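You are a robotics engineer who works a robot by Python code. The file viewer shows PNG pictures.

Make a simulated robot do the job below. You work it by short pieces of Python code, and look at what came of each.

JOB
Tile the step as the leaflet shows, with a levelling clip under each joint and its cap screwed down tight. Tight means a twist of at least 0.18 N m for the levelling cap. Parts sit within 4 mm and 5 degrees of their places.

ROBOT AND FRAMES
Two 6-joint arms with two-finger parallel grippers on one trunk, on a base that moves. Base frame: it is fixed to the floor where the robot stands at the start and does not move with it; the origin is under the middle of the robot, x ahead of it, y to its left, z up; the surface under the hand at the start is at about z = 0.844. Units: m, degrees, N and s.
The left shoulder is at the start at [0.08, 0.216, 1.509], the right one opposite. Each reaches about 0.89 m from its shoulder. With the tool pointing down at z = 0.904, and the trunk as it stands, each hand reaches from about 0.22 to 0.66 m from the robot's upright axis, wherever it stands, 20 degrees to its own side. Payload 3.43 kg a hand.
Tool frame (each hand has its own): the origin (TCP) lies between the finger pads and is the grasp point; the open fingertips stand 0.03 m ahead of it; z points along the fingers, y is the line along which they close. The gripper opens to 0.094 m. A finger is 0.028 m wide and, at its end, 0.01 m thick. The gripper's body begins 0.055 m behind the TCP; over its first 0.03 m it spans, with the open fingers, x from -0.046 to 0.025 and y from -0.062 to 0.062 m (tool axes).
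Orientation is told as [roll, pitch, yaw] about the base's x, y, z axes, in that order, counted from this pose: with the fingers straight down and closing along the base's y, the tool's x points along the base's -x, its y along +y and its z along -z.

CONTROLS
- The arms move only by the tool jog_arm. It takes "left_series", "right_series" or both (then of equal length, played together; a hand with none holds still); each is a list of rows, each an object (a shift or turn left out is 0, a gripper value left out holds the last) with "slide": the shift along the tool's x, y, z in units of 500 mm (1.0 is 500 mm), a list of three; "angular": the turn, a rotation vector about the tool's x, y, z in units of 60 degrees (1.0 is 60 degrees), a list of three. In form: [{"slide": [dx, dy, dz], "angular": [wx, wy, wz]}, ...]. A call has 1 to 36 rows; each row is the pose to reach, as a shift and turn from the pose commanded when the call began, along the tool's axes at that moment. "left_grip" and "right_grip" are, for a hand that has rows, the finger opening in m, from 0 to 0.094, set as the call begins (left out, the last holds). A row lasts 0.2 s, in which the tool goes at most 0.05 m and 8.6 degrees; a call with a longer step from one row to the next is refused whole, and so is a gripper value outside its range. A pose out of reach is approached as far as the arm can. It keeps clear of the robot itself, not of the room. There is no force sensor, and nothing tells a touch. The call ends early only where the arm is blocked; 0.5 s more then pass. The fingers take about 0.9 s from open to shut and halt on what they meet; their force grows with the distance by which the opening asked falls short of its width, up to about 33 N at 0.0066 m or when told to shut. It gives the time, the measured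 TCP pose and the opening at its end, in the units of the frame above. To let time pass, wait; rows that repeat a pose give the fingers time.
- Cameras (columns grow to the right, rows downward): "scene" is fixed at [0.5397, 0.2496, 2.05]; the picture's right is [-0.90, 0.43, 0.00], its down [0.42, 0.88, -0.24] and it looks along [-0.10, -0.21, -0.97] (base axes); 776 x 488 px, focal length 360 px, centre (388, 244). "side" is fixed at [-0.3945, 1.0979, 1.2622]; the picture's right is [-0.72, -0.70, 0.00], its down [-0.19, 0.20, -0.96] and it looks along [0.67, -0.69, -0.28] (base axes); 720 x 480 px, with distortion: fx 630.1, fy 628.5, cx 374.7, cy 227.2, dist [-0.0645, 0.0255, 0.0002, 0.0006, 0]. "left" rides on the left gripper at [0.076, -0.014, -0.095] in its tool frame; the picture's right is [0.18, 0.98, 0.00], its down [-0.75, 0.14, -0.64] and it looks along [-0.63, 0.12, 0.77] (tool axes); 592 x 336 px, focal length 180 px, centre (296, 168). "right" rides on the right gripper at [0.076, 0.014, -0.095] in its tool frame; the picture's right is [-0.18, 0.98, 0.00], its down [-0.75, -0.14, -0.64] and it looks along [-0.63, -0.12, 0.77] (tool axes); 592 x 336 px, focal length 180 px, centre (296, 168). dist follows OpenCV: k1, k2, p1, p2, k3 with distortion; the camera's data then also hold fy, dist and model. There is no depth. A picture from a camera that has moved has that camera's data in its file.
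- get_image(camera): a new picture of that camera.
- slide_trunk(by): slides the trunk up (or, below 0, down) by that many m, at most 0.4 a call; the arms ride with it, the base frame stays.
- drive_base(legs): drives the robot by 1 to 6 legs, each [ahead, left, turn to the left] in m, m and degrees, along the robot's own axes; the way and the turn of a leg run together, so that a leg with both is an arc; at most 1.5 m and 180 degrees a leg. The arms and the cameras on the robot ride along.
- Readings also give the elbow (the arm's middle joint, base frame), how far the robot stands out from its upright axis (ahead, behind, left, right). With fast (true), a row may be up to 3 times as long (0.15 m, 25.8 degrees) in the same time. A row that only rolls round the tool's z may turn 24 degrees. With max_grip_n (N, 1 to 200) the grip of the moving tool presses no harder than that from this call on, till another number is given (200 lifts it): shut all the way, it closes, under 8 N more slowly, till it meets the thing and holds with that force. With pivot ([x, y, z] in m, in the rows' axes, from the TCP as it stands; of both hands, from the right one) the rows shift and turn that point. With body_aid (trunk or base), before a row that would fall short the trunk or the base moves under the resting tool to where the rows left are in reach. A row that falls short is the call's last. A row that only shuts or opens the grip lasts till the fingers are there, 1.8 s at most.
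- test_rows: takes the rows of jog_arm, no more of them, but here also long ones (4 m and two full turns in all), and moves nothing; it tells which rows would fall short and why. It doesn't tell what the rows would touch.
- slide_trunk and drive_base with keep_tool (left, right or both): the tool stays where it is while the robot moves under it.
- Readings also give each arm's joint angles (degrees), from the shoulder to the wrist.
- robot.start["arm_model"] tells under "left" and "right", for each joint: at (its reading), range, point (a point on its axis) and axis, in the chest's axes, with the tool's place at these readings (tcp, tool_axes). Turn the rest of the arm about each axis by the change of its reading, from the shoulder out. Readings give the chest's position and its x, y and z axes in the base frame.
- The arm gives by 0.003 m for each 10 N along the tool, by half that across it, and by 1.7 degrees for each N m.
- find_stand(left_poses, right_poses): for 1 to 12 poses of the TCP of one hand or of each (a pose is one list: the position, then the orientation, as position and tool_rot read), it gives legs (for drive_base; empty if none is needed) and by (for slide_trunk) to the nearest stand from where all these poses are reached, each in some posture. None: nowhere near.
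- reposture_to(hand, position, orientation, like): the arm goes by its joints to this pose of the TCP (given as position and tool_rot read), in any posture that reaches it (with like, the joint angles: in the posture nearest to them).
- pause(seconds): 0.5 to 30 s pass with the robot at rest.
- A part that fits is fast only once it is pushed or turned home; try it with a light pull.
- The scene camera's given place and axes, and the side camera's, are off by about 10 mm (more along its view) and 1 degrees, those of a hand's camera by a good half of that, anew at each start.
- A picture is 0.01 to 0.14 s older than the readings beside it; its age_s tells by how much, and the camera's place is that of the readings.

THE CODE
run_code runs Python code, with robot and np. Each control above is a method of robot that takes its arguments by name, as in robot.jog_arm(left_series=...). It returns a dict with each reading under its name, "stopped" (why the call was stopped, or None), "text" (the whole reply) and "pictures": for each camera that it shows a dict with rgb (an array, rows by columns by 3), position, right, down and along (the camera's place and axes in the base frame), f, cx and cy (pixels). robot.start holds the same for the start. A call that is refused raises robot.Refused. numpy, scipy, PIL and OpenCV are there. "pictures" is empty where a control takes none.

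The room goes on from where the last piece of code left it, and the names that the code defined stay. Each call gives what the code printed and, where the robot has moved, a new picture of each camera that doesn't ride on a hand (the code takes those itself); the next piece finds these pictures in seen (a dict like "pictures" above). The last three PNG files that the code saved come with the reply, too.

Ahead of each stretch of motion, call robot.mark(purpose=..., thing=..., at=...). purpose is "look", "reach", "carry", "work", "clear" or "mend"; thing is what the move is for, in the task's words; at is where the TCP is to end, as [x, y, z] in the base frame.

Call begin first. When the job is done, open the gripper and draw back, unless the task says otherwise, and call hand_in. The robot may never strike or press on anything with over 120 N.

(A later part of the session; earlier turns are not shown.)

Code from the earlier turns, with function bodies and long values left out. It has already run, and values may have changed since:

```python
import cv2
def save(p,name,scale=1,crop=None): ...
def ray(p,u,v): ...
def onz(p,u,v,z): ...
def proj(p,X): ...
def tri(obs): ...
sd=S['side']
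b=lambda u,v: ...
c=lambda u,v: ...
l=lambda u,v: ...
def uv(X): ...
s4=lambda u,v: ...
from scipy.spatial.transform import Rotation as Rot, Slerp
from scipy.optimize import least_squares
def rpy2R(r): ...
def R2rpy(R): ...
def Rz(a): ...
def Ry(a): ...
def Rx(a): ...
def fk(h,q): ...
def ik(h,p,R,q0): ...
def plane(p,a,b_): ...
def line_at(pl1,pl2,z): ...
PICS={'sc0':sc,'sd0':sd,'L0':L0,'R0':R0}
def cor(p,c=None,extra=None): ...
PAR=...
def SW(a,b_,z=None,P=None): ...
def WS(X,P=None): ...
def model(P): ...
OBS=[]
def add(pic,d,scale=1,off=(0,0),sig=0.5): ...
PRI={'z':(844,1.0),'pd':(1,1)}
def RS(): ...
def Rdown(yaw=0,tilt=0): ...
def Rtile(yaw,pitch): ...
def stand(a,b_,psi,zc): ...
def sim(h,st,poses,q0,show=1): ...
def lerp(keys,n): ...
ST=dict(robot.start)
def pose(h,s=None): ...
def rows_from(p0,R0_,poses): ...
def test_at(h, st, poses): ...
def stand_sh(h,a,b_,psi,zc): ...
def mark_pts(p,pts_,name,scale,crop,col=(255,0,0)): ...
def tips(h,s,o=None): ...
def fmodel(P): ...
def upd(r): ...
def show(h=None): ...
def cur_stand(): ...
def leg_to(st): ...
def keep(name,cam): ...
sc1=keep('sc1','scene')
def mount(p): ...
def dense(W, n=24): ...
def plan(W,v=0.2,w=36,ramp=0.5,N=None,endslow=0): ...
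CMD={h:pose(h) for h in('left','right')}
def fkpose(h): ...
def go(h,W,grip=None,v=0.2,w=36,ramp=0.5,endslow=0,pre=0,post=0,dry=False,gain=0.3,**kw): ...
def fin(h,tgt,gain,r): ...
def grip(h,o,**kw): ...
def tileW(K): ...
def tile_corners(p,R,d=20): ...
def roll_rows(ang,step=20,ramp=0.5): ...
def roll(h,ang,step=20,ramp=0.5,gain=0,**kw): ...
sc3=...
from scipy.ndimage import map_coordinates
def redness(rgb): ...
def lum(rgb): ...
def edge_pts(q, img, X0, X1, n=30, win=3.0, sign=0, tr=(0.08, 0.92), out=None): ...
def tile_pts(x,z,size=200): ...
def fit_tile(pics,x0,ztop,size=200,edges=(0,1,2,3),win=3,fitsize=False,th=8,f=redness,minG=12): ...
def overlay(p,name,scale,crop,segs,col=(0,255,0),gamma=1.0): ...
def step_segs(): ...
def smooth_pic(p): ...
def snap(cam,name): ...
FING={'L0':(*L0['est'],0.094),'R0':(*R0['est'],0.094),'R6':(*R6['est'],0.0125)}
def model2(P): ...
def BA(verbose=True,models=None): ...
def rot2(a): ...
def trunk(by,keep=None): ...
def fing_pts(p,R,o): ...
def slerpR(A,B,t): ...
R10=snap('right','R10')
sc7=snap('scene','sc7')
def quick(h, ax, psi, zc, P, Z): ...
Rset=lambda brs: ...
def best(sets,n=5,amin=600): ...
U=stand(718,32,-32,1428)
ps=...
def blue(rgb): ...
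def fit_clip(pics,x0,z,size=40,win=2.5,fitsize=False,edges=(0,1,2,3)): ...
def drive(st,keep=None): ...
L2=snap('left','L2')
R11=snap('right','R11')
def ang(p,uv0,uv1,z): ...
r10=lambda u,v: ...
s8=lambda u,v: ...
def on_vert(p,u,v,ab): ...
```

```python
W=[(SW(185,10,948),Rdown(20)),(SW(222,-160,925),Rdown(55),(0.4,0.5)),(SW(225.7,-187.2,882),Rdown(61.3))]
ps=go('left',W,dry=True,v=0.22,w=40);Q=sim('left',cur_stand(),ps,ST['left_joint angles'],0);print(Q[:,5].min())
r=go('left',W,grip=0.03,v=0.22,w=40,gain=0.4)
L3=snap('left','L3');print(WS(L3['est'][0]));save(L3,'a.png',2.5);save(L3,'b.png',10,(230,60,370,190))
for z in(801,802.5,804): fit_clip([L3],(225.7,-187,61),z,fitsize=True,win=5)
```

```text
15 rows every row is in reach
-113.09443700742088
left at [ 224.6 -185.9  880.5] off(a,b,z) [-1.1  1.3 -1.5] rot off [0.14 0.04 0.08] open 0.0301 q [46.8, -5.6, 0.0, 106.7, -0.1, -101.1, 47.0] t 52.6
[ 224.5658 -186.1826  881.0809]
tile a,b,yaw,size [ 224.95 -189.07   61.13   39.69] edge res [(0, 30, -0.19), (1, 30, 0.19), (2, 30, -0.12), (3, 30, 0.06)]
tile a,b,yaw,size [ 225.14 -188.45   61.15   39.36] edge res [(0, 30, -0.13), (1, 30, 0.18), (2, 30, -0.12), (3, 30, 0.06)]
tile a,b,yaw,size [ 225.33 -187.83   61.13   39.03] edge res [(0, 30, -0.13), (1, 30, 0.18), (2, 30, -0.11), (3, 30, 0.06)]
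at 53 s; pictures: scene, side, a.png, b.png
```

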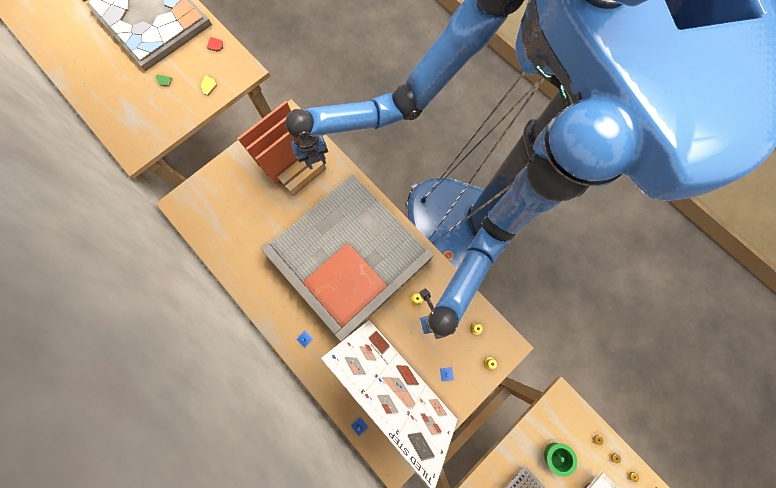

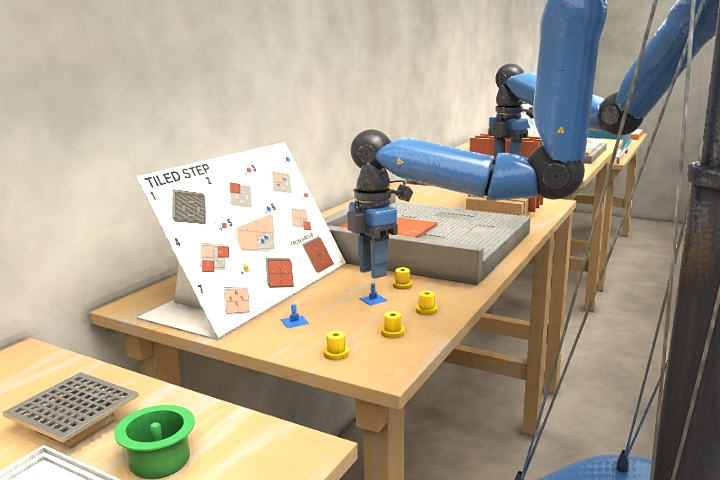

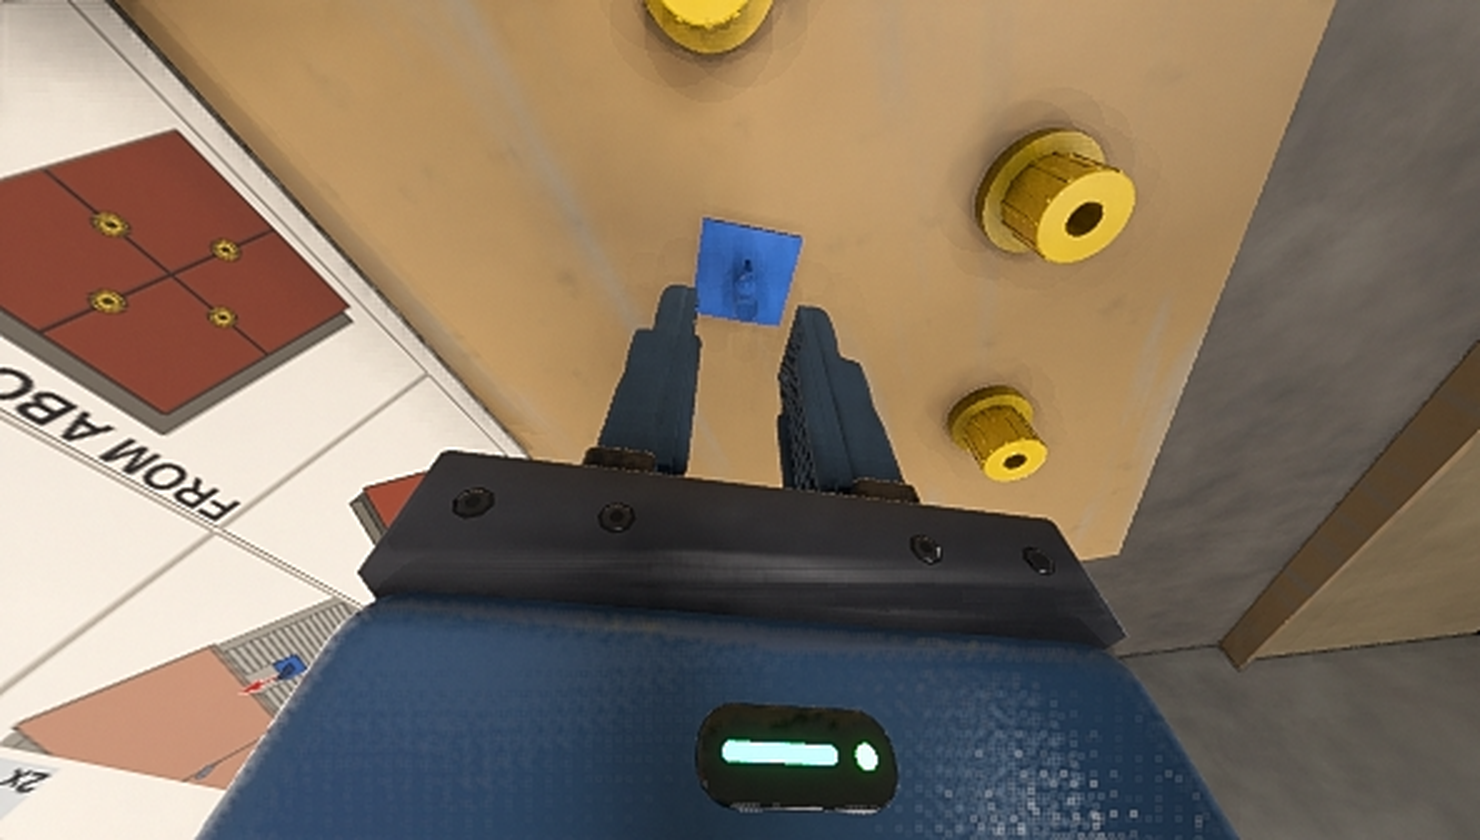

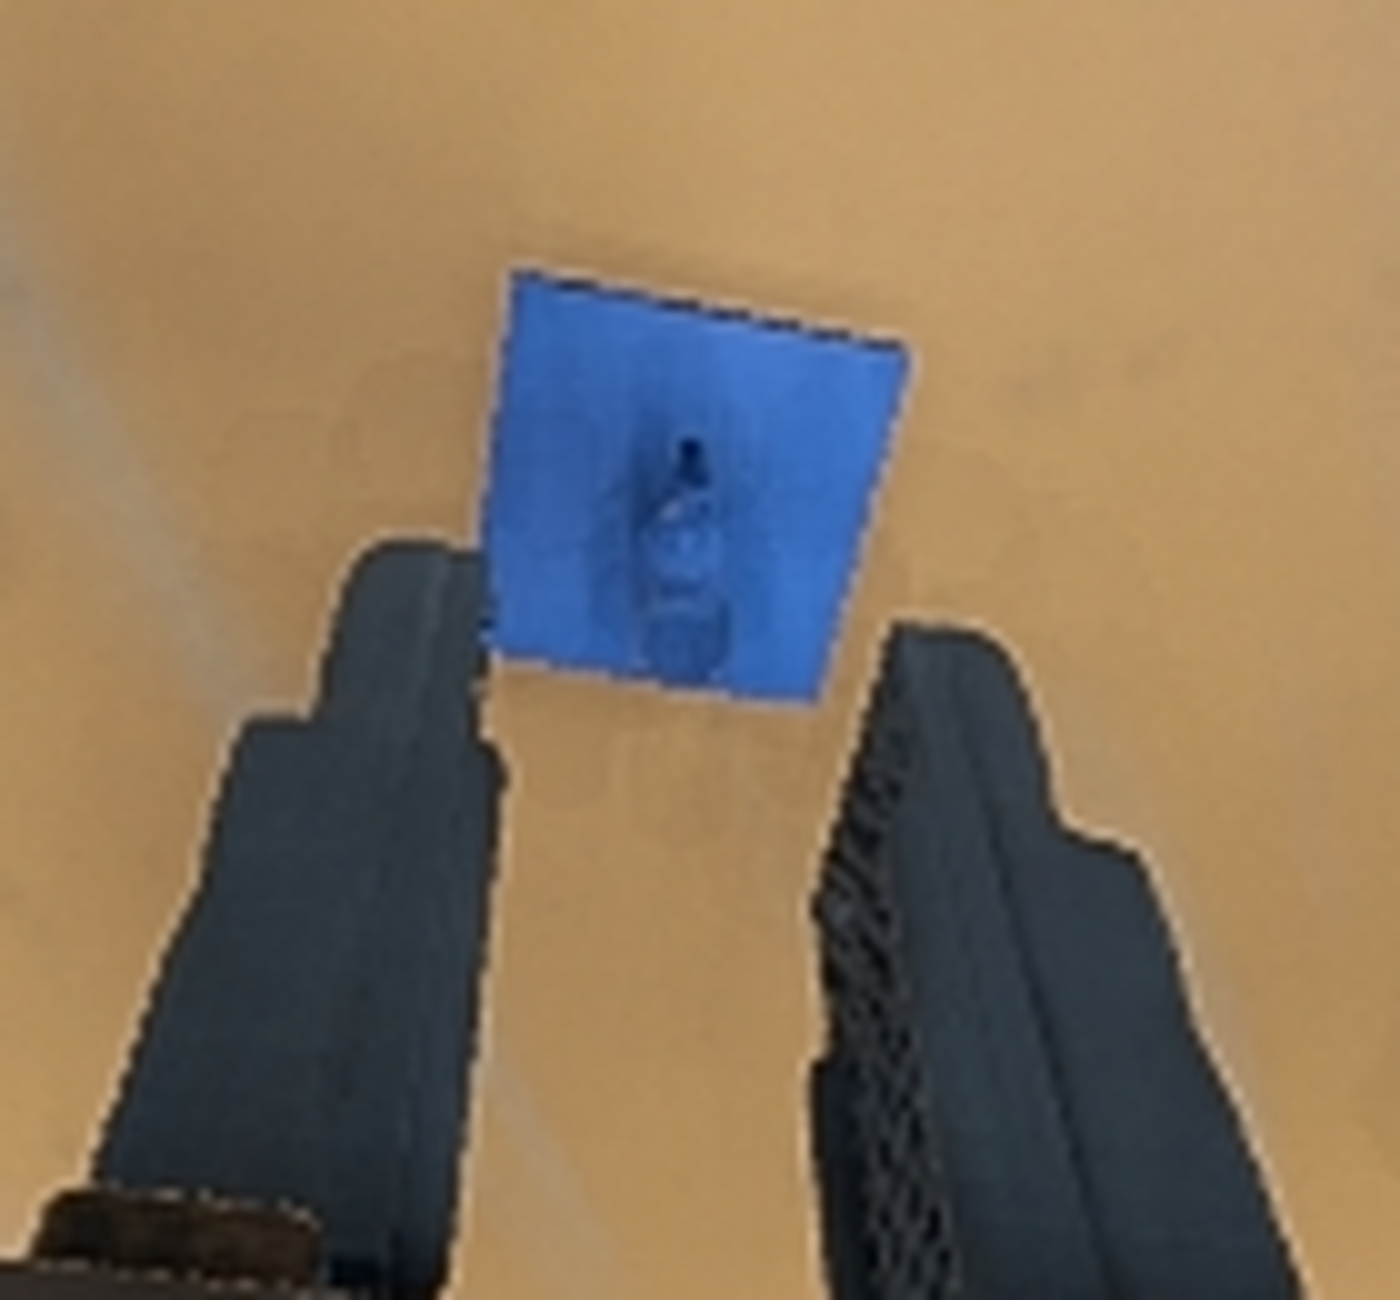

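```python
PAR.update(t1a=100,t1b=100,tz=852.5,Aa=225.5,Ab=-187.5,Ay=61.3,cz=802.5,eb=0.)
PRI.update(t1a=(100.2,0.5),t1b=(100.2,0.5),eb=(0,.25))
def sq(P,ca,cb,yaw,size,z):
    c_,s_=np.cos(np.radians(yaw)),np.sin(np.radians(yaw));h=size/2
    return [SW(ca+da*c_-db*s_,cb+da*s_+db*c_,z,P) for da,db in((-h,-h),(-h,h),(h,h),(h,-h))]
def model3(P):
    M={}
    for i,X in enumerate(sq(P,P['t1a'],P['t1b'],0,200+P['eb'],P['tz'])): M['T1_%d'%i]=X
    for i,X in enumerate(sq(P,P['Aa'],P['Ab'],P['Ay'],40+P['eb'],P['cz'])): M['A_%d'%i]=X
    return M
MODELS=[model,fmodel,model2,model3]
def virt(pn,pref,x,z,idx,sig):
    C=tile_pts(x,z,x[3])
    for i in idx: OBS.append((pn,pref+'_%d'%i,*proj(cor(PICS[pn]),C[i]),sig))
virt('L2','T1',fit_tile([L2],(100,101,0),852.5,edges=(0,1,3),fitsize=True,win=4),852.5,(0,1),0.25)
virt('R10','T1',fit_tile([R10],(99,100,0),852.5,edges=(1,2,3),fitsize=True,win=4),852.5,(2,3),0.25)
sc8=snap('scene','sc8');virt('sc8','T1',fit_tile([sc8],(100,101,0),852.5,edges=(1,2),win=3),852.5,(2,),0.25)
virt('L3','A',fit_clip([L3],(225.2,-188,61),802.5,fitsize=True,win=4),802.5,range(4),0.25)
virt('R10','A',fit_clip([R10],(226,-189,61),802.5,fitsize=True,win=4),802.5,range(4),0.6)
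virt('sc7','A',fit_clip([sc1,sc3,sc7],(225.7,-187,61),802.5,fitsize=True),802.5,range(4),0.25)
add('L3',dict(cap2=(1085,219),cap3=(1014,461),tnl=(1119,553)),2.5,sig=0.4)
add('R10',dict(cap1=(1224,738),cap2=(1170,1239),cap3=(444,1275)),10,(0,120),0.6)
add('L2',dict(p3fr=(556,198),p3fl=(625,168),p1nr=(705,199),p1fr=(735,272),ict=(1247,257),oct2=(1237,297),frm=(621,428),e4=(774,373),e5=(733,387),e6=(683,405)),2.5,sig=0.7)
FING['L3']=(*L3['est'],0.0301);add('L3',{'L3mp':(484,552),'L3pp':(896,622),'L3pm':(811,905)},10,(230,60),0.35)
BA()
for p in(L3,): fit_clip([p],(225.7,-187,61),PAR['cz'],fitsize=True,win=5)
```

```text
tile a,b,yaw,size [ 99.88 102.54   0.07 198.18] edge res [(0, 26, 0.02), (1, 30, -0.01), (3, 15, 0.01)]
tile a,b,yaw,size [ 98.38 100.67   0.08 201.11] edge res [(1, 7, -0.0), (2, 30, -0.0), (3, 13, -0.0)]
tile a,b,yaw,size [ 98.51 101.66  -0.01 200.  ] edge res [(1, 30, -0.01), (2, 30, -0.0)]
tile a,b,yaw,size [ 225.14 -188.45   61.13   39.36] edge res [(0, 30, -0.18), (1, 30, 0.18), (2, 30, -0.12), (3, 30, 0.06)]
tile a,b,yaw,size [ 225.83 -188.66   61.52   39.95] edge res [(0, 26, -0.36), (1, 30, 0.34), (2, 30, -0.35), (3, 28, 0.66)]
tile a,b,yaw,size [ 225.74 -186.9    60.92   39.96] edge res [(0, 90, -0.05), (1, 90, 0.04), (2, 90, -0.06), (3, 90, -0.01)]
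{'ox': '661.6±0.6', 'oy': '184.7±0.5', 'yaw': '16.7±0.1', 'z': '844.8±0.5', 'La': '379.9±0.7', 'Lb': '380.1±0.7', 'kh': '29.2±0.4', 'kw': '28.2±0.4', 'zt': '802.5±0.8', 'b1': '78.5±0.4', 'b2': '121.7±0.4', 'b3': '152.5±0.4', 'b4': '251.2±0.5', 'b5': '282.3±0.6', 'b6': '324.6±0.6', 'a1': '78.6±0.5', 'a2': '121.6±0.4', 'a3': '151.8±0.4', 'a4': '252.7±0.6', 'a5': '282.4±0.6', 'a6': '329.5±0.8', 'pd': '1.1±0.5', 'fw': '13.6±0.1', 'ft': '29.5±0.5', 'fi': '0.9±0.2', 't1a': '99.6±0.4', 't1b': '100.9±0.4', 'tz': '852.4±0.7', 'Aa': '226.4±0.6', 'Ab': '-188.0±0.7', 'Ay': '61.2±0.3', 'cz': '801.7±0.9', 'eb': '-0.2±0.2'}
scene [ 4.66 -3.63  6.61 -0.58  0.26  0.21] [4.6  4.35 1.9  0.2  0.22 0.08]
side [ 4.42 -1.98  2.52  0.11 -0.33  0.6 ] [2.13 2.54 2.76 0.1  0.09 0.1 ]
left [-0.33  4.15 -2.96 -0.98 -0.17  0.29] [0.36 0.56 0.64 0.16 0.12 0.09]
right [ 2.24 -3.7   3.42  0.19  0.11  0.52] [0.27 0.38 0.56 0.08 0.08 0.07]
L0 rms 0.53 [ 0.   0.2  0.3 -0.  -0.   0. ] {'fri': [-1.7, -0.2]}
L1 rms 0.34 [-0.2  0.4 -0.4 -0.1 -0.  -0. ] {}
L2 rms 0.87 [ 0.3  0.6 -0.  -0.   0.1 -0. ] {'ict': [0.5, -1.8], 'oct2': [-1.8, 1.2], 'e4': [1.9, 0.2], 'e5': [1.9, 0.0]}
L3 rms 0.20 [ 0.1 -0.2 -0.7  0.  -0.   0. ] {}
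R0 rms 0.57 [-0.2  0.   0.8  0.   0.  -0.1] {}
R10 rms 0.12 [-0.3 -0.1  1.   0.   0.   0. ] {}
R2 rms 0.56 [-0.1  0.1 -0.3 -0.  -0.   0. ] {'ict': [2.1, -0.4]}
R5 rms 0.62 [-0.4 -0.  -0.7  0.   0.   0. ] {}
R6 rms 1.03 [-0.7 -0.2 -0.  -0.  -0.1 -0. ] {'ict': [-2.0, 0.4], 'p2nr': [1.8, 0.2], 'p2nl': [2.5, -0.7], 'p4fl': [-1.1, 1.5]}
sc0 rms 0.71  {'p3fl': [1.5, 0.8], 'p4fl': [0.2, 1.8], 'p4fr': [-0.8, 2.1]}
sc1 rms 0.85  {'p2nl': [1.8, 1.4], 'p2fl': [1.6, 2.3]}
sc3 rms 0.31  {}
sc7 rms 0.07  {}
sc8 rms 0.20  {}
sd0 rms 0.37  {'fro': [-1.8, -0.2]}
cap1 [245.4 -95.9 834.6]; cap2 [ 337.9 -190.1  834.1]; cap3 [ 323.9 -301.3  834.1]; cap4 [ 277.9 -410.2  834.3]; clipA [ 226.3 -187.7  802.9]; clipB [ 148.9 -338.8  801.5]; clipC [-122.9   61.9  798.3]; leaftr [ -70.5  -39.2 1067.5]; t1tf [ 152.   509.8 1011.2]; t1tn [ 351.9  508.4 1015.1]; t4tn [ 351.3  645.9 1012.5]; tnl [ 421.8 -476.2  797.7]; tnr [419.9 798.5 799.6]; 
tile a,b,yaw,size [ 226.07 -188.51   61.16   39.66] edge res [(0, 30, -0.13), (1, 30, 0.18), (2, 30, -0.12), (3, 30, 0.06)]
at 53 s; pictures: none, as the robot has not moved
```

```python
r=go('left',[(SW(226.2,-188.2,847.8),Rdown(61.2))],v=0.08,ramp=0.4,gain=0.3)
r=grip('left',0.0,max_grip_n=20)
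L4=snap('left','L4');print(WS(L4['est'][0]));save(L4,'b.png',10,(230,60,370,190))
sd6=snap('side','sd6');save(sd6,'a.png',10,(330,240,430,320))
```

```text
left at [ 227.3 -189.3  847.1] off(a,b,z) [ 1.1 -1.1 -0.7] rot off [ 0.09 -0.05  0.1 ] open 0.0301 q [47.4, -5.8, 0.0, 100.7, -0.1, -94.9, 46.3] t 54.0
left at [ 225.9 -189.2  847.3] off(a,b,z) [-0.6 -0.7 -0.3] rot off [-0.39 -0.24 -0.03] open 0.0081 q [47.8, -5.9, 0.0, 100.9, 0.2, -94.8, 46.1] t 55.4
[ 226.3292 -189.2358  847.7281]
at 55 s; pictures: scene, side, b.png, a.png
```

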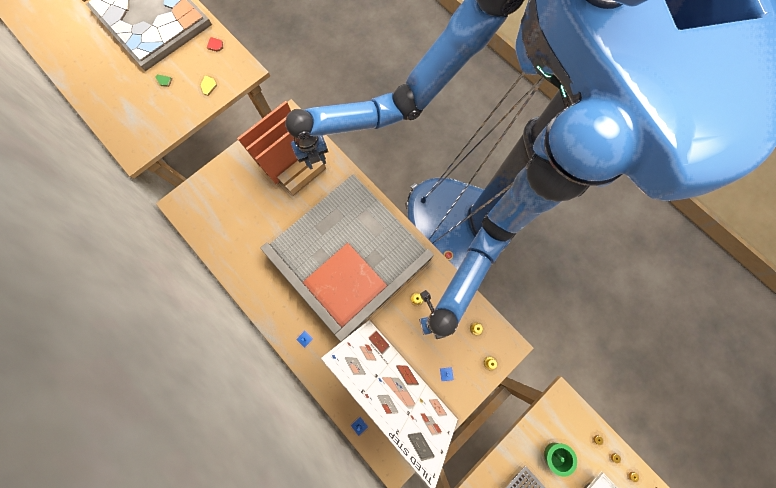

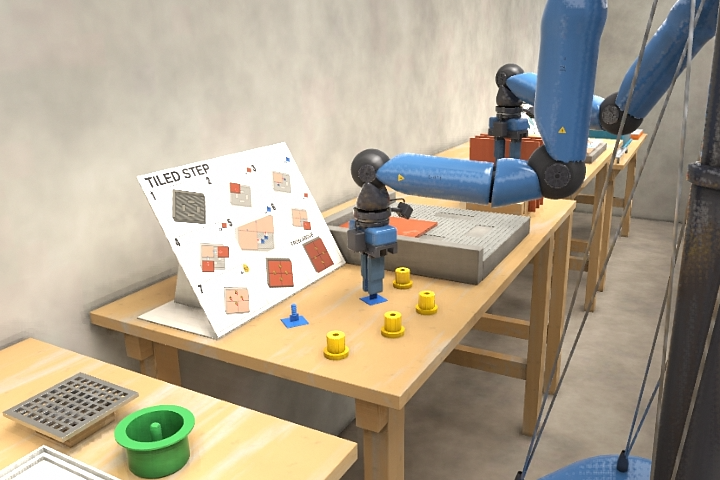

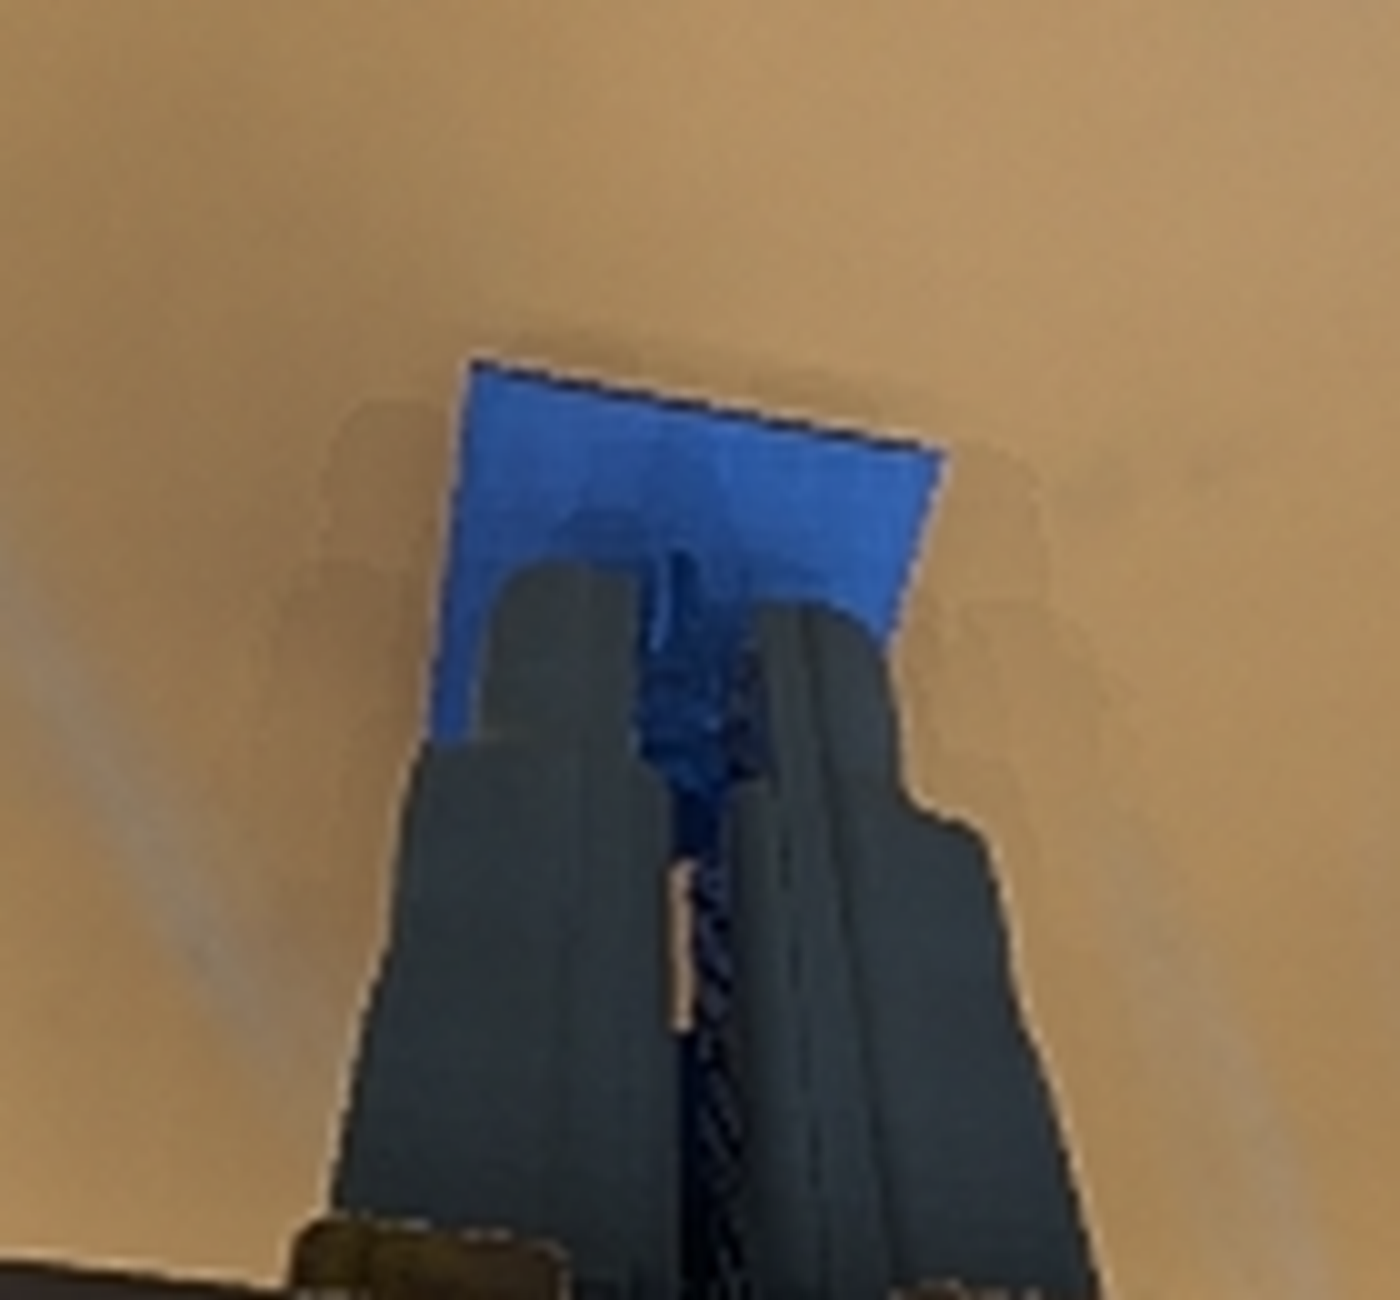

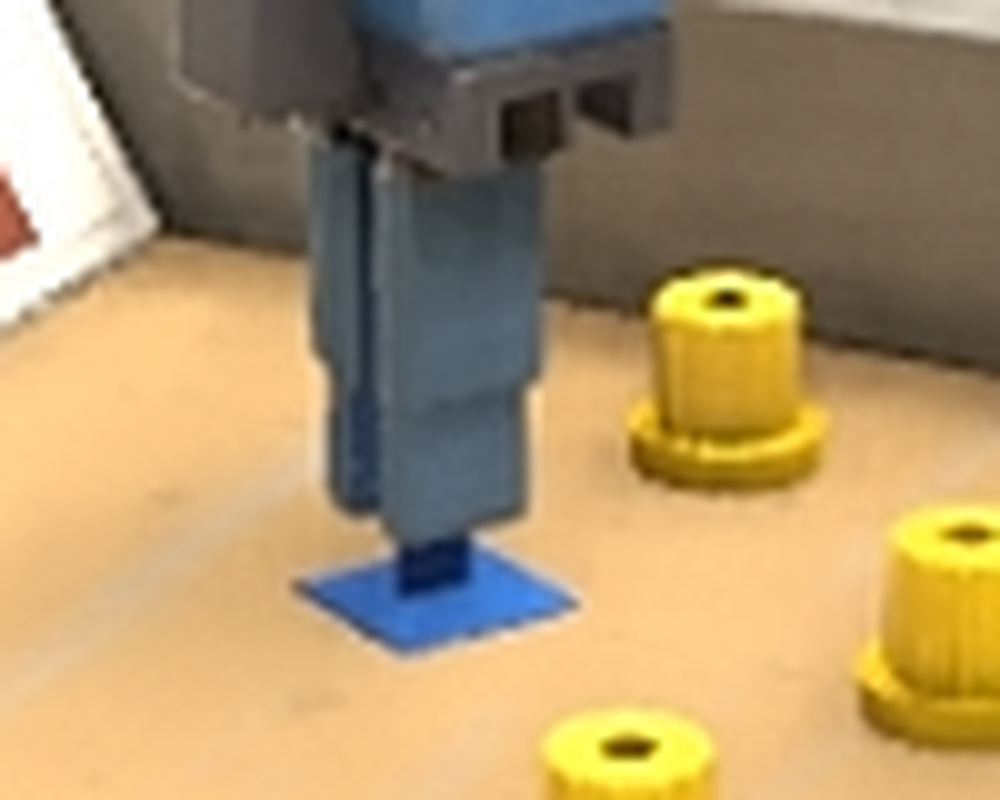

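```python
def held_clip(p,dz=45.2,edges=None):
    # pose of the held clip's base in the step frame and relative to the TCP
    t=WS(p['est'][0]);R=RS().T@p['est'][1];yaw=np.degrees(np.arctan2(-R[1,0],-R[0,0]))
    x=fit_clip([p],(t[0],t[1],yaw),t[2]-dz,win=4,edges=(1,2,3),size=39.8)
    d=rot2(-yaw)@(x[:2]-t[:2]);print(' in hand: x,y',d.round(2),'yaw',round(x[2]-yaw,2));return x,d,x[2]-yaw
held_clip(L4)
a0,b0,z0=WS(CMD['left'][0])
robot.mark(purpose='carry',thing='levelling clip',at=SW(201.5,100.1,888).tolist())
W=[(SW(a0,b0+20,934),Rdown(64),(0.55,0.4)),(SW(227,85,934),Rdown(88),(0.25,0.5)),(SW(227,100.1,898),Rdown(90))]
ps=go('left',W,dry=True,v=0.2);print([WS(p).round().tolist() for p,R in ps])
r=go('left',W,v=0.2,gain=0.4)
L5=snap('left','L5');print(WS(L5['est'][0]));held_clip(L5);overlay(L5,'a.png',8,(200,40,380,200),step_segs());
```

```text
tile a,b,yaw,size [ 226.71 -187.96   61.21   39.8 ] edge res [(1, 29, 0.07), (2, 30, -0.01), (3, 16, 0.25)]
 in hand: x,y [1.3  0.28] yaw -0.01
12 rows every row is in reach
[[227.0, -188.0, 852.0], [227.0, -182.0, 876.0], [227.0, -167.0, 908.0], [227.0, -135.0, 926.0], [227.0, -98.0, 933.0], [227.0, -61.0, 934.0], [227.0, -23.0, 934.0], [227.0, 14.0, 934.0], [227.0, 52.0, 933.0], [227.0, 87.0, 923.0], [227.0, 98.0, 902.0], [227.0, 100.0, 898.0]]
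left at [228.1  98.5 899. ] off(a,b,z) [ 1.1 -1.6  1. ] rot off [-0.2 -0.2  0.2] open 0.0081 q [-1.0, 2.2, 0.0, 101.4, 0.0, -103.4, 123.8] t 58.3
[228.0667  98.0163 899.0427]
tile a,b,yaw,size [227.83  99.43  90.07  39.8 ] edge res [(1, 16, 0.02), (2, 30, 0.01), (3, 13, 0.05)]
 in hand: x,y [1.41 0.23] yaw -0.08
at 58 s; pictures: scene, side, a.png
```

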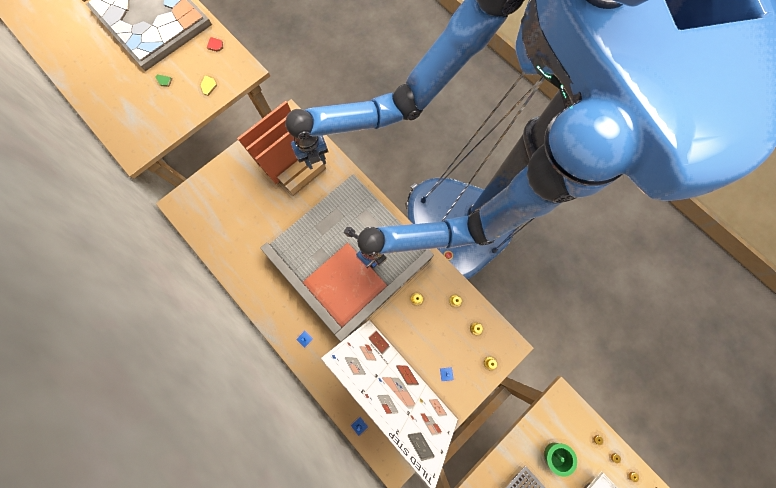

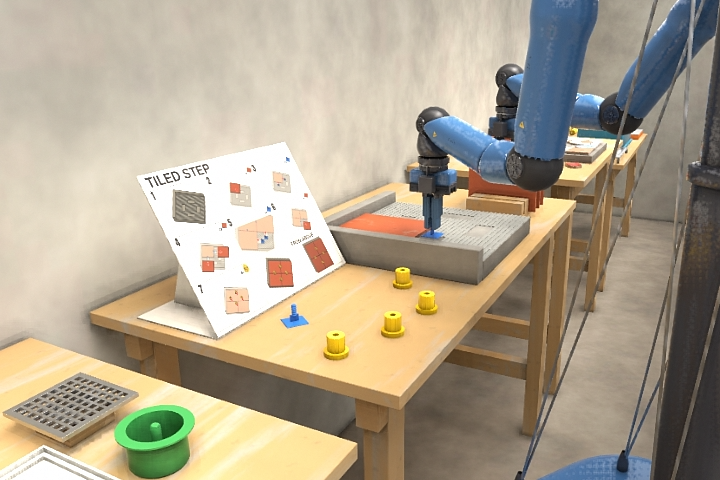

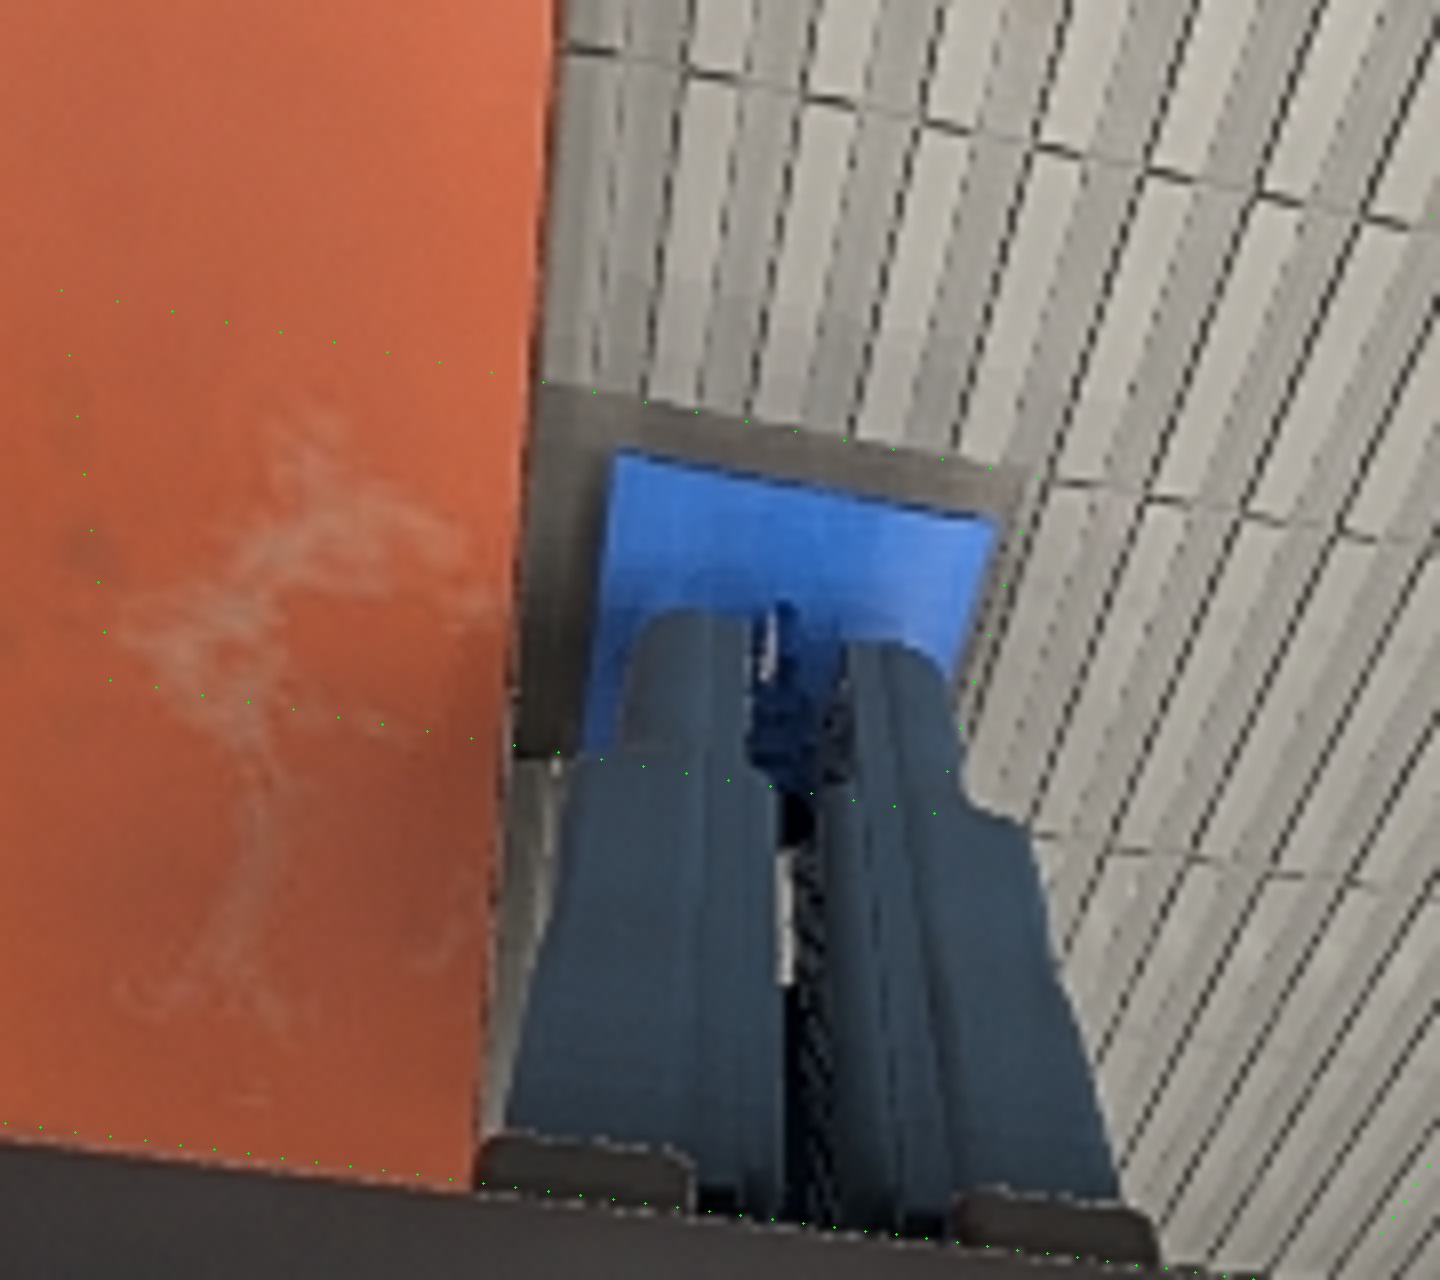

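```python
def rel(h,da=0,db=0,dz=0,dyaw=0):
    t=WS(CMD[h][0]);return (SW(t[0]+da,t[1]+db,t[2]+dz),Rz(dyaw)@CMD[h][1])
def line(p,A_,B_,z,f=redness,sign=-1,out=(1,0),win=5,n=30,minG=12):
    q=cor(p);o=SW(out[0],out[1],0)-SW(0,0,0);o/=np.linalg.norm(o)
    P_=np.array([WS(onz(q,*pt,z/1000))[:2] for pt,g in edge_pts(q,f(p['rgb']),SW(*A_,z),SW(*B_,z),n=n,win=win,sign=sign,out=o,tr=(0,1)) if g>minG])
    i=0 if out[0] else 1;t=P_[:,1-i];tm=t.mean()
    s=least_squares(lambda y:P_[:,i]-y[0]-y[1]*(t-tm),[np.median(P_[:,i]),0],loss='cauchy',f_scale=0.3)
    print(' line','ab'[i],'=%.2f at %.0f slope %.2f deg n=%d sd %.2f'%(s.x[0],tm,np.degrees(s.x[1]),len(P_),np.std(s.fun)));return s.x[0]
e=line(L5,(200,50),(200,170),844.5);e=line(L5,(200,50),(200,170),852.5)
r=go('left',[rel('left',-0.8,0.4,-10.6)],v=0.03,ramp=0.4,gain=0)
L6=snap('left','L6');print(WS(L6['est'][0]));held_clip(L6);overlay(L6,'a.png',8,(200,40,380,200),step_segs());e=line(L6,(200,50),(200,170),844.5)
sd7=snap('side','sd7');save(sd7,'b.png',12,(390,190,490,260))
```

```text
line a =198.43 at 110 slope 0.02 deg n=30 sd 0.17
 line a =199.25 at 110 slope 0.00 deg n=30 sd 0.18
left at [226.1 100.3 890. ] off(a,b,z) [-0.5  0.5  2.2] rot off [-0.02 -0.12  0.12] open 0.0081 q [-1.2, 2.4, 0.0, 99.5, 0.0, -101.7, 124.0] t 59.2
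[226.8654 100.6509 890.3197]
tile a,b,yaw,size [226.58 101.87  90.    39.8 ] edge res [(1, 12, 0.2), (2, 30, -0.0), (3, 13, 0.21)]
 in hand: x,y [1.22 0.28] yaw -0.17
 line a =198.20 at 110 slope 0.04 deg n=30 sd 0.18
at 59 s; pictures: scene, side, a.png, b.png
```

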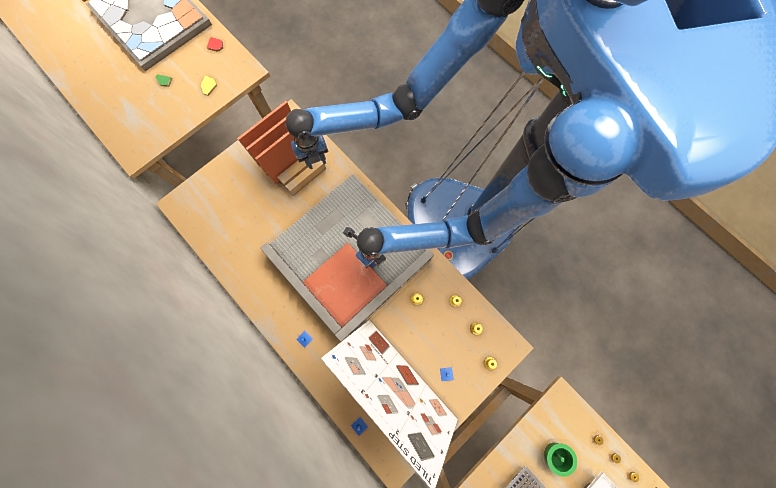

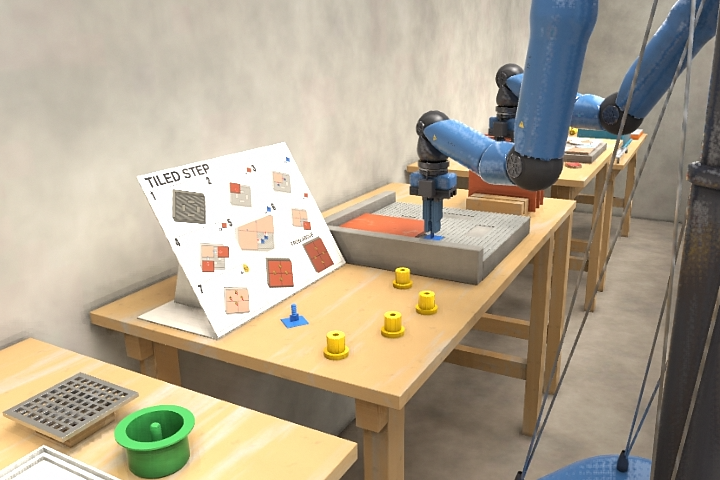

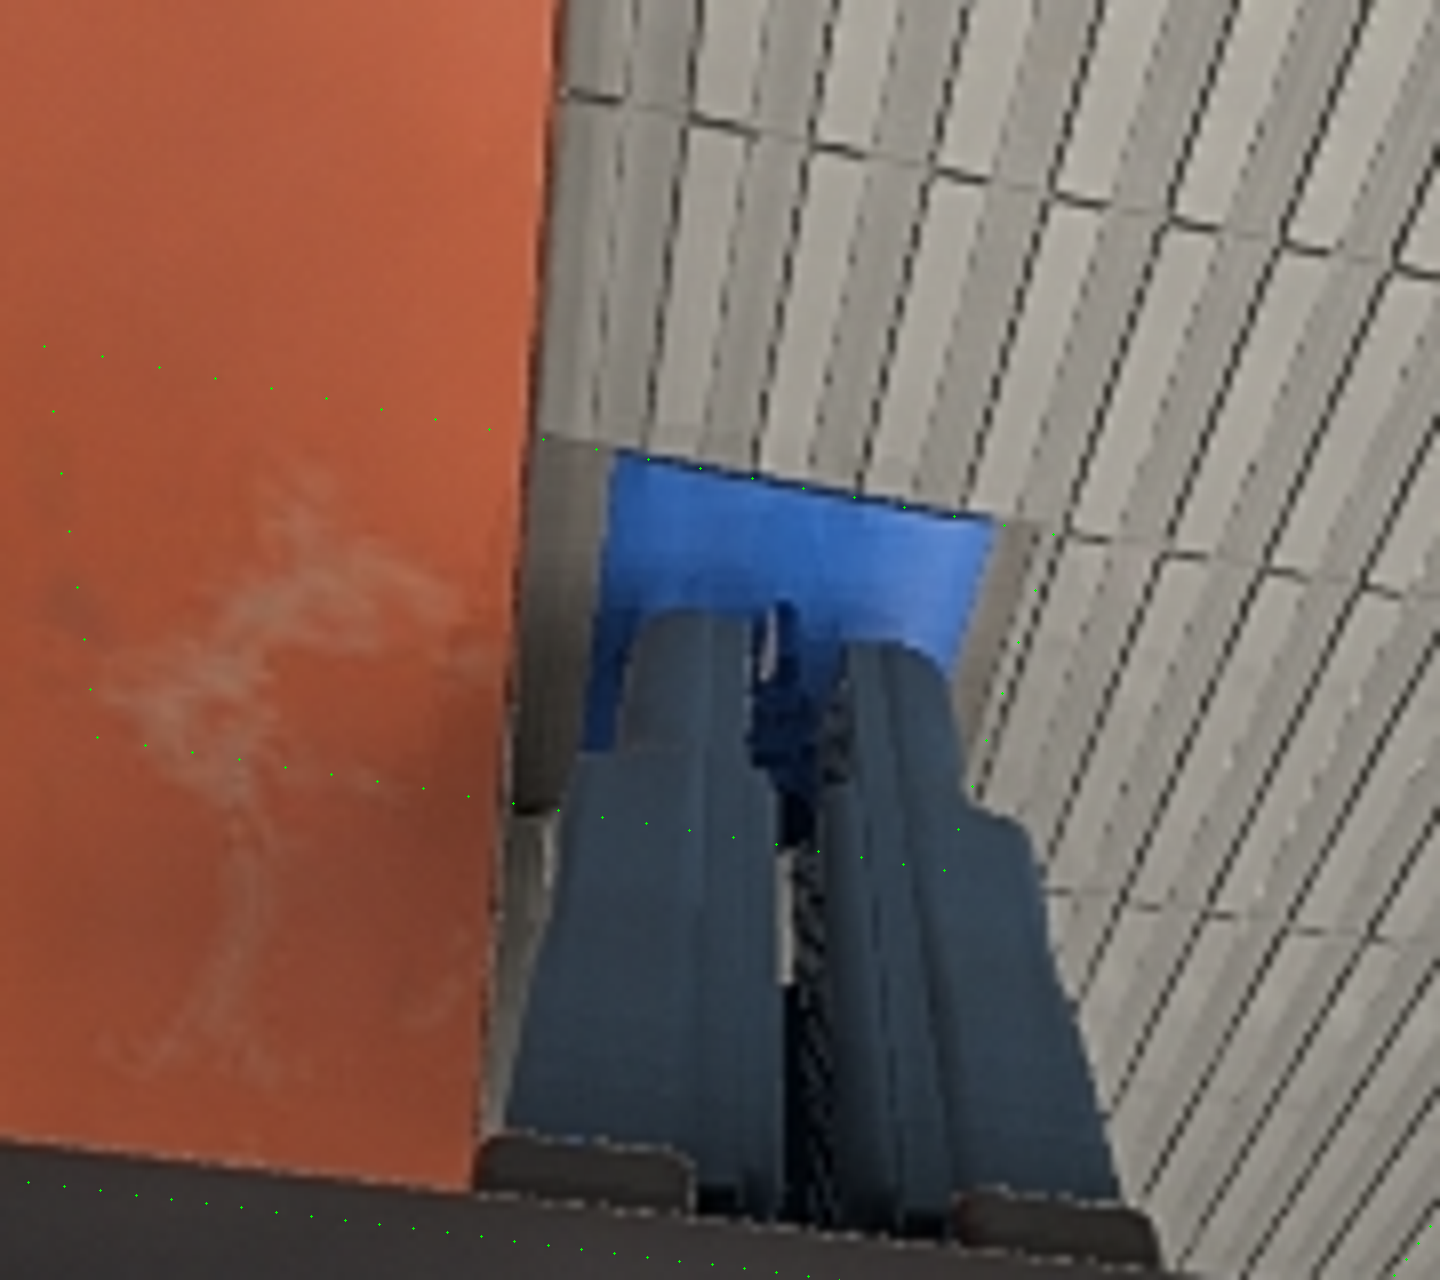

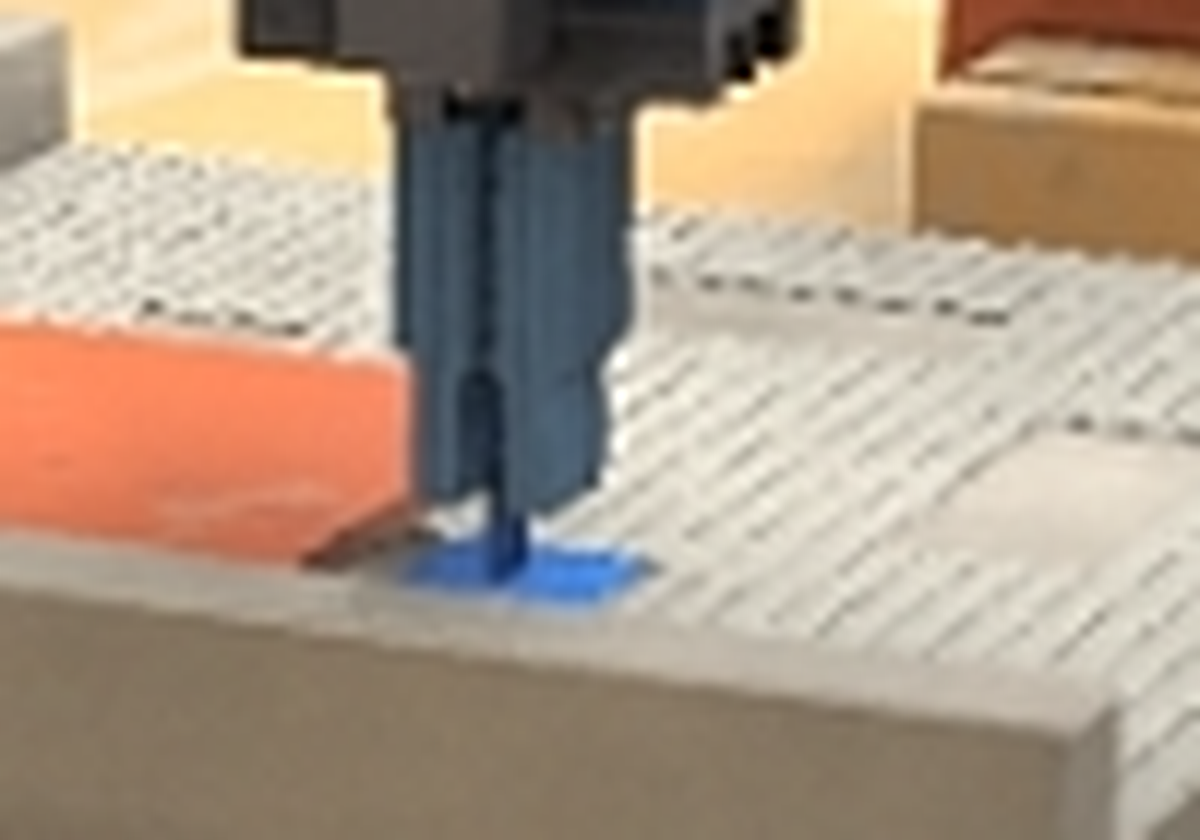

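```python
from scipy.ndimage import gaussian_filter
def register(p0,p1,regions,step=1.5,rot=True,blur=0.8):
    # regions: (a0,a1,b0,b1,z) seen in both; returns true tool motion p0->p1 (a,b,z mm; rotvec in step axes)
    q0=cor(p0);I0=gaussian_filter(lum(p0['rgb']),blur);I1=gaussian_filter(lum(p1['rgb']),blur);q1=cor(p1)
    X=np.array([SW(a,b_,z) for a0,a1,b0,b1,z in regions for a in np.arange(a0,a1,step) for b_ in np.arange(b0,b1,step)])
    u0=proj(q0,X);u1=proj(q1,X)
    ok=np.ones(len(X),bool)
    for u,p in((u0,p0),(u1,p1)):
        ok&=(u[:,0]>8)&(u[:,0]<584)&(u[:,1]>8)&(u[:,1]<175)
        o=p['open']*1000;ok&=~((np.abs(u[:,0]-300)<42+o*0.85+np.maximum(0,u[:,1]-120)*0.5)&(u[:,1]>85))
    X=X[ok];v0=map_coordinates(I0,(u0[ok]-.5).T[::-1],order=1);t1=p1['est'][0]
    def f(y):
        Rr=Rot.from_rotvec(np.radians(y[3:6])).as_matrix() if rot else np.eye(3)
        u=proj(q1,(X-t1-y[:3]/1000)@Rr+t1);return np.r_[map_coordinates(I1,(u-.5).T[::-1],order=1,mode='nearest')*(1+y[6]/100)+y[7]-v0,y[3:6]*1e-3]
    s=least_squares(f,np.zeros(8),loss='soft_l1',f_scale=4,diff_step=None,x_scale=[1,1,1,.3,.3,.3,1,1],jac='3-point');y=s.x
    t=t1+y[:3]/1000;R1_=Rot.from_rotvec(np.radians(y[3:6])).as_matrix()@p1['est'][1]
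    d=WS(t)-WS(p0['est'][0]);w=np.degrees(RS().T@Rot.from_matrix(R1_@p0['est'][1].T).as_rotvec())
    print(' motion a,b,z',d.round(2),'rot',w.round(3),'n',len(X),'rms %.1f'%np.std(s.fun));return d,w
register(L5,L6,[(204,370,126,200,844),(256,370,5,126,844),(20,205,10,190,852.5)])
register(L5,L6,[(204,370,126,200,844),(256,370,5,126,844),(20,205,10,190,852.5)],rot=False)
save(L6,'a.png',20,(255,75,325,145))
for p in(L5,L6):
    for b_ in(78.5,121.7,152.5): line(p,(262,b_),(330,b_),844.5,f=lum,sign=-1,out=(0,1),win=3,n=60,minG=6);line(p,(262,b_),(330,b_),844.5,f=lum,sign=1,out=(0,1),win=3,n=60,minG=6)
```

```text
motion a,b,z [-0.99  2.26 -8.75] rot [ 0.04  -0.01   0.022] n 16149 rms 2.1
 motion a,b,z [-0.99  2.25 -8.74] rot [ 0.036 -0.018  0.023] n 16149 rms 2.1
 line b =77.56 at 297 slope 0.19 deg n=47 sd 0.91
 line b =79.14 at 295 slope 0.25 deg n=54 sd 1.36
 line b =121.65 at 296 slope 0.21 deg n=58 sd 0.73
 line b =122.74 at 297 slope 0.16 deg n=58 sd 1.04
 line b =151.09 at 294 slope 0.07 deg n=55 sd 0.49
 line b =151.95 at 295 slope 0.16 deg n=49 sd 0.76
 line b =77.86 at 295 slope 0.23 deg n=51 sd 0.99
 line b =79.40 at 296 slope 0.25 deg n=51 sd 1.16
 line b =121.97 at 295 slope 0.16 deg n=53 sd 0.55
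 line b =123.05 at 297 slope 0.11 deg n=51 sd 0.86
 line b =151.52 at 296 slope 0.17 deg n=57 sd 0.41
 line b =152.34 at 296 slope 0.05 deg n=54 sd 0.70
at 59 s; pictures: a.png
```

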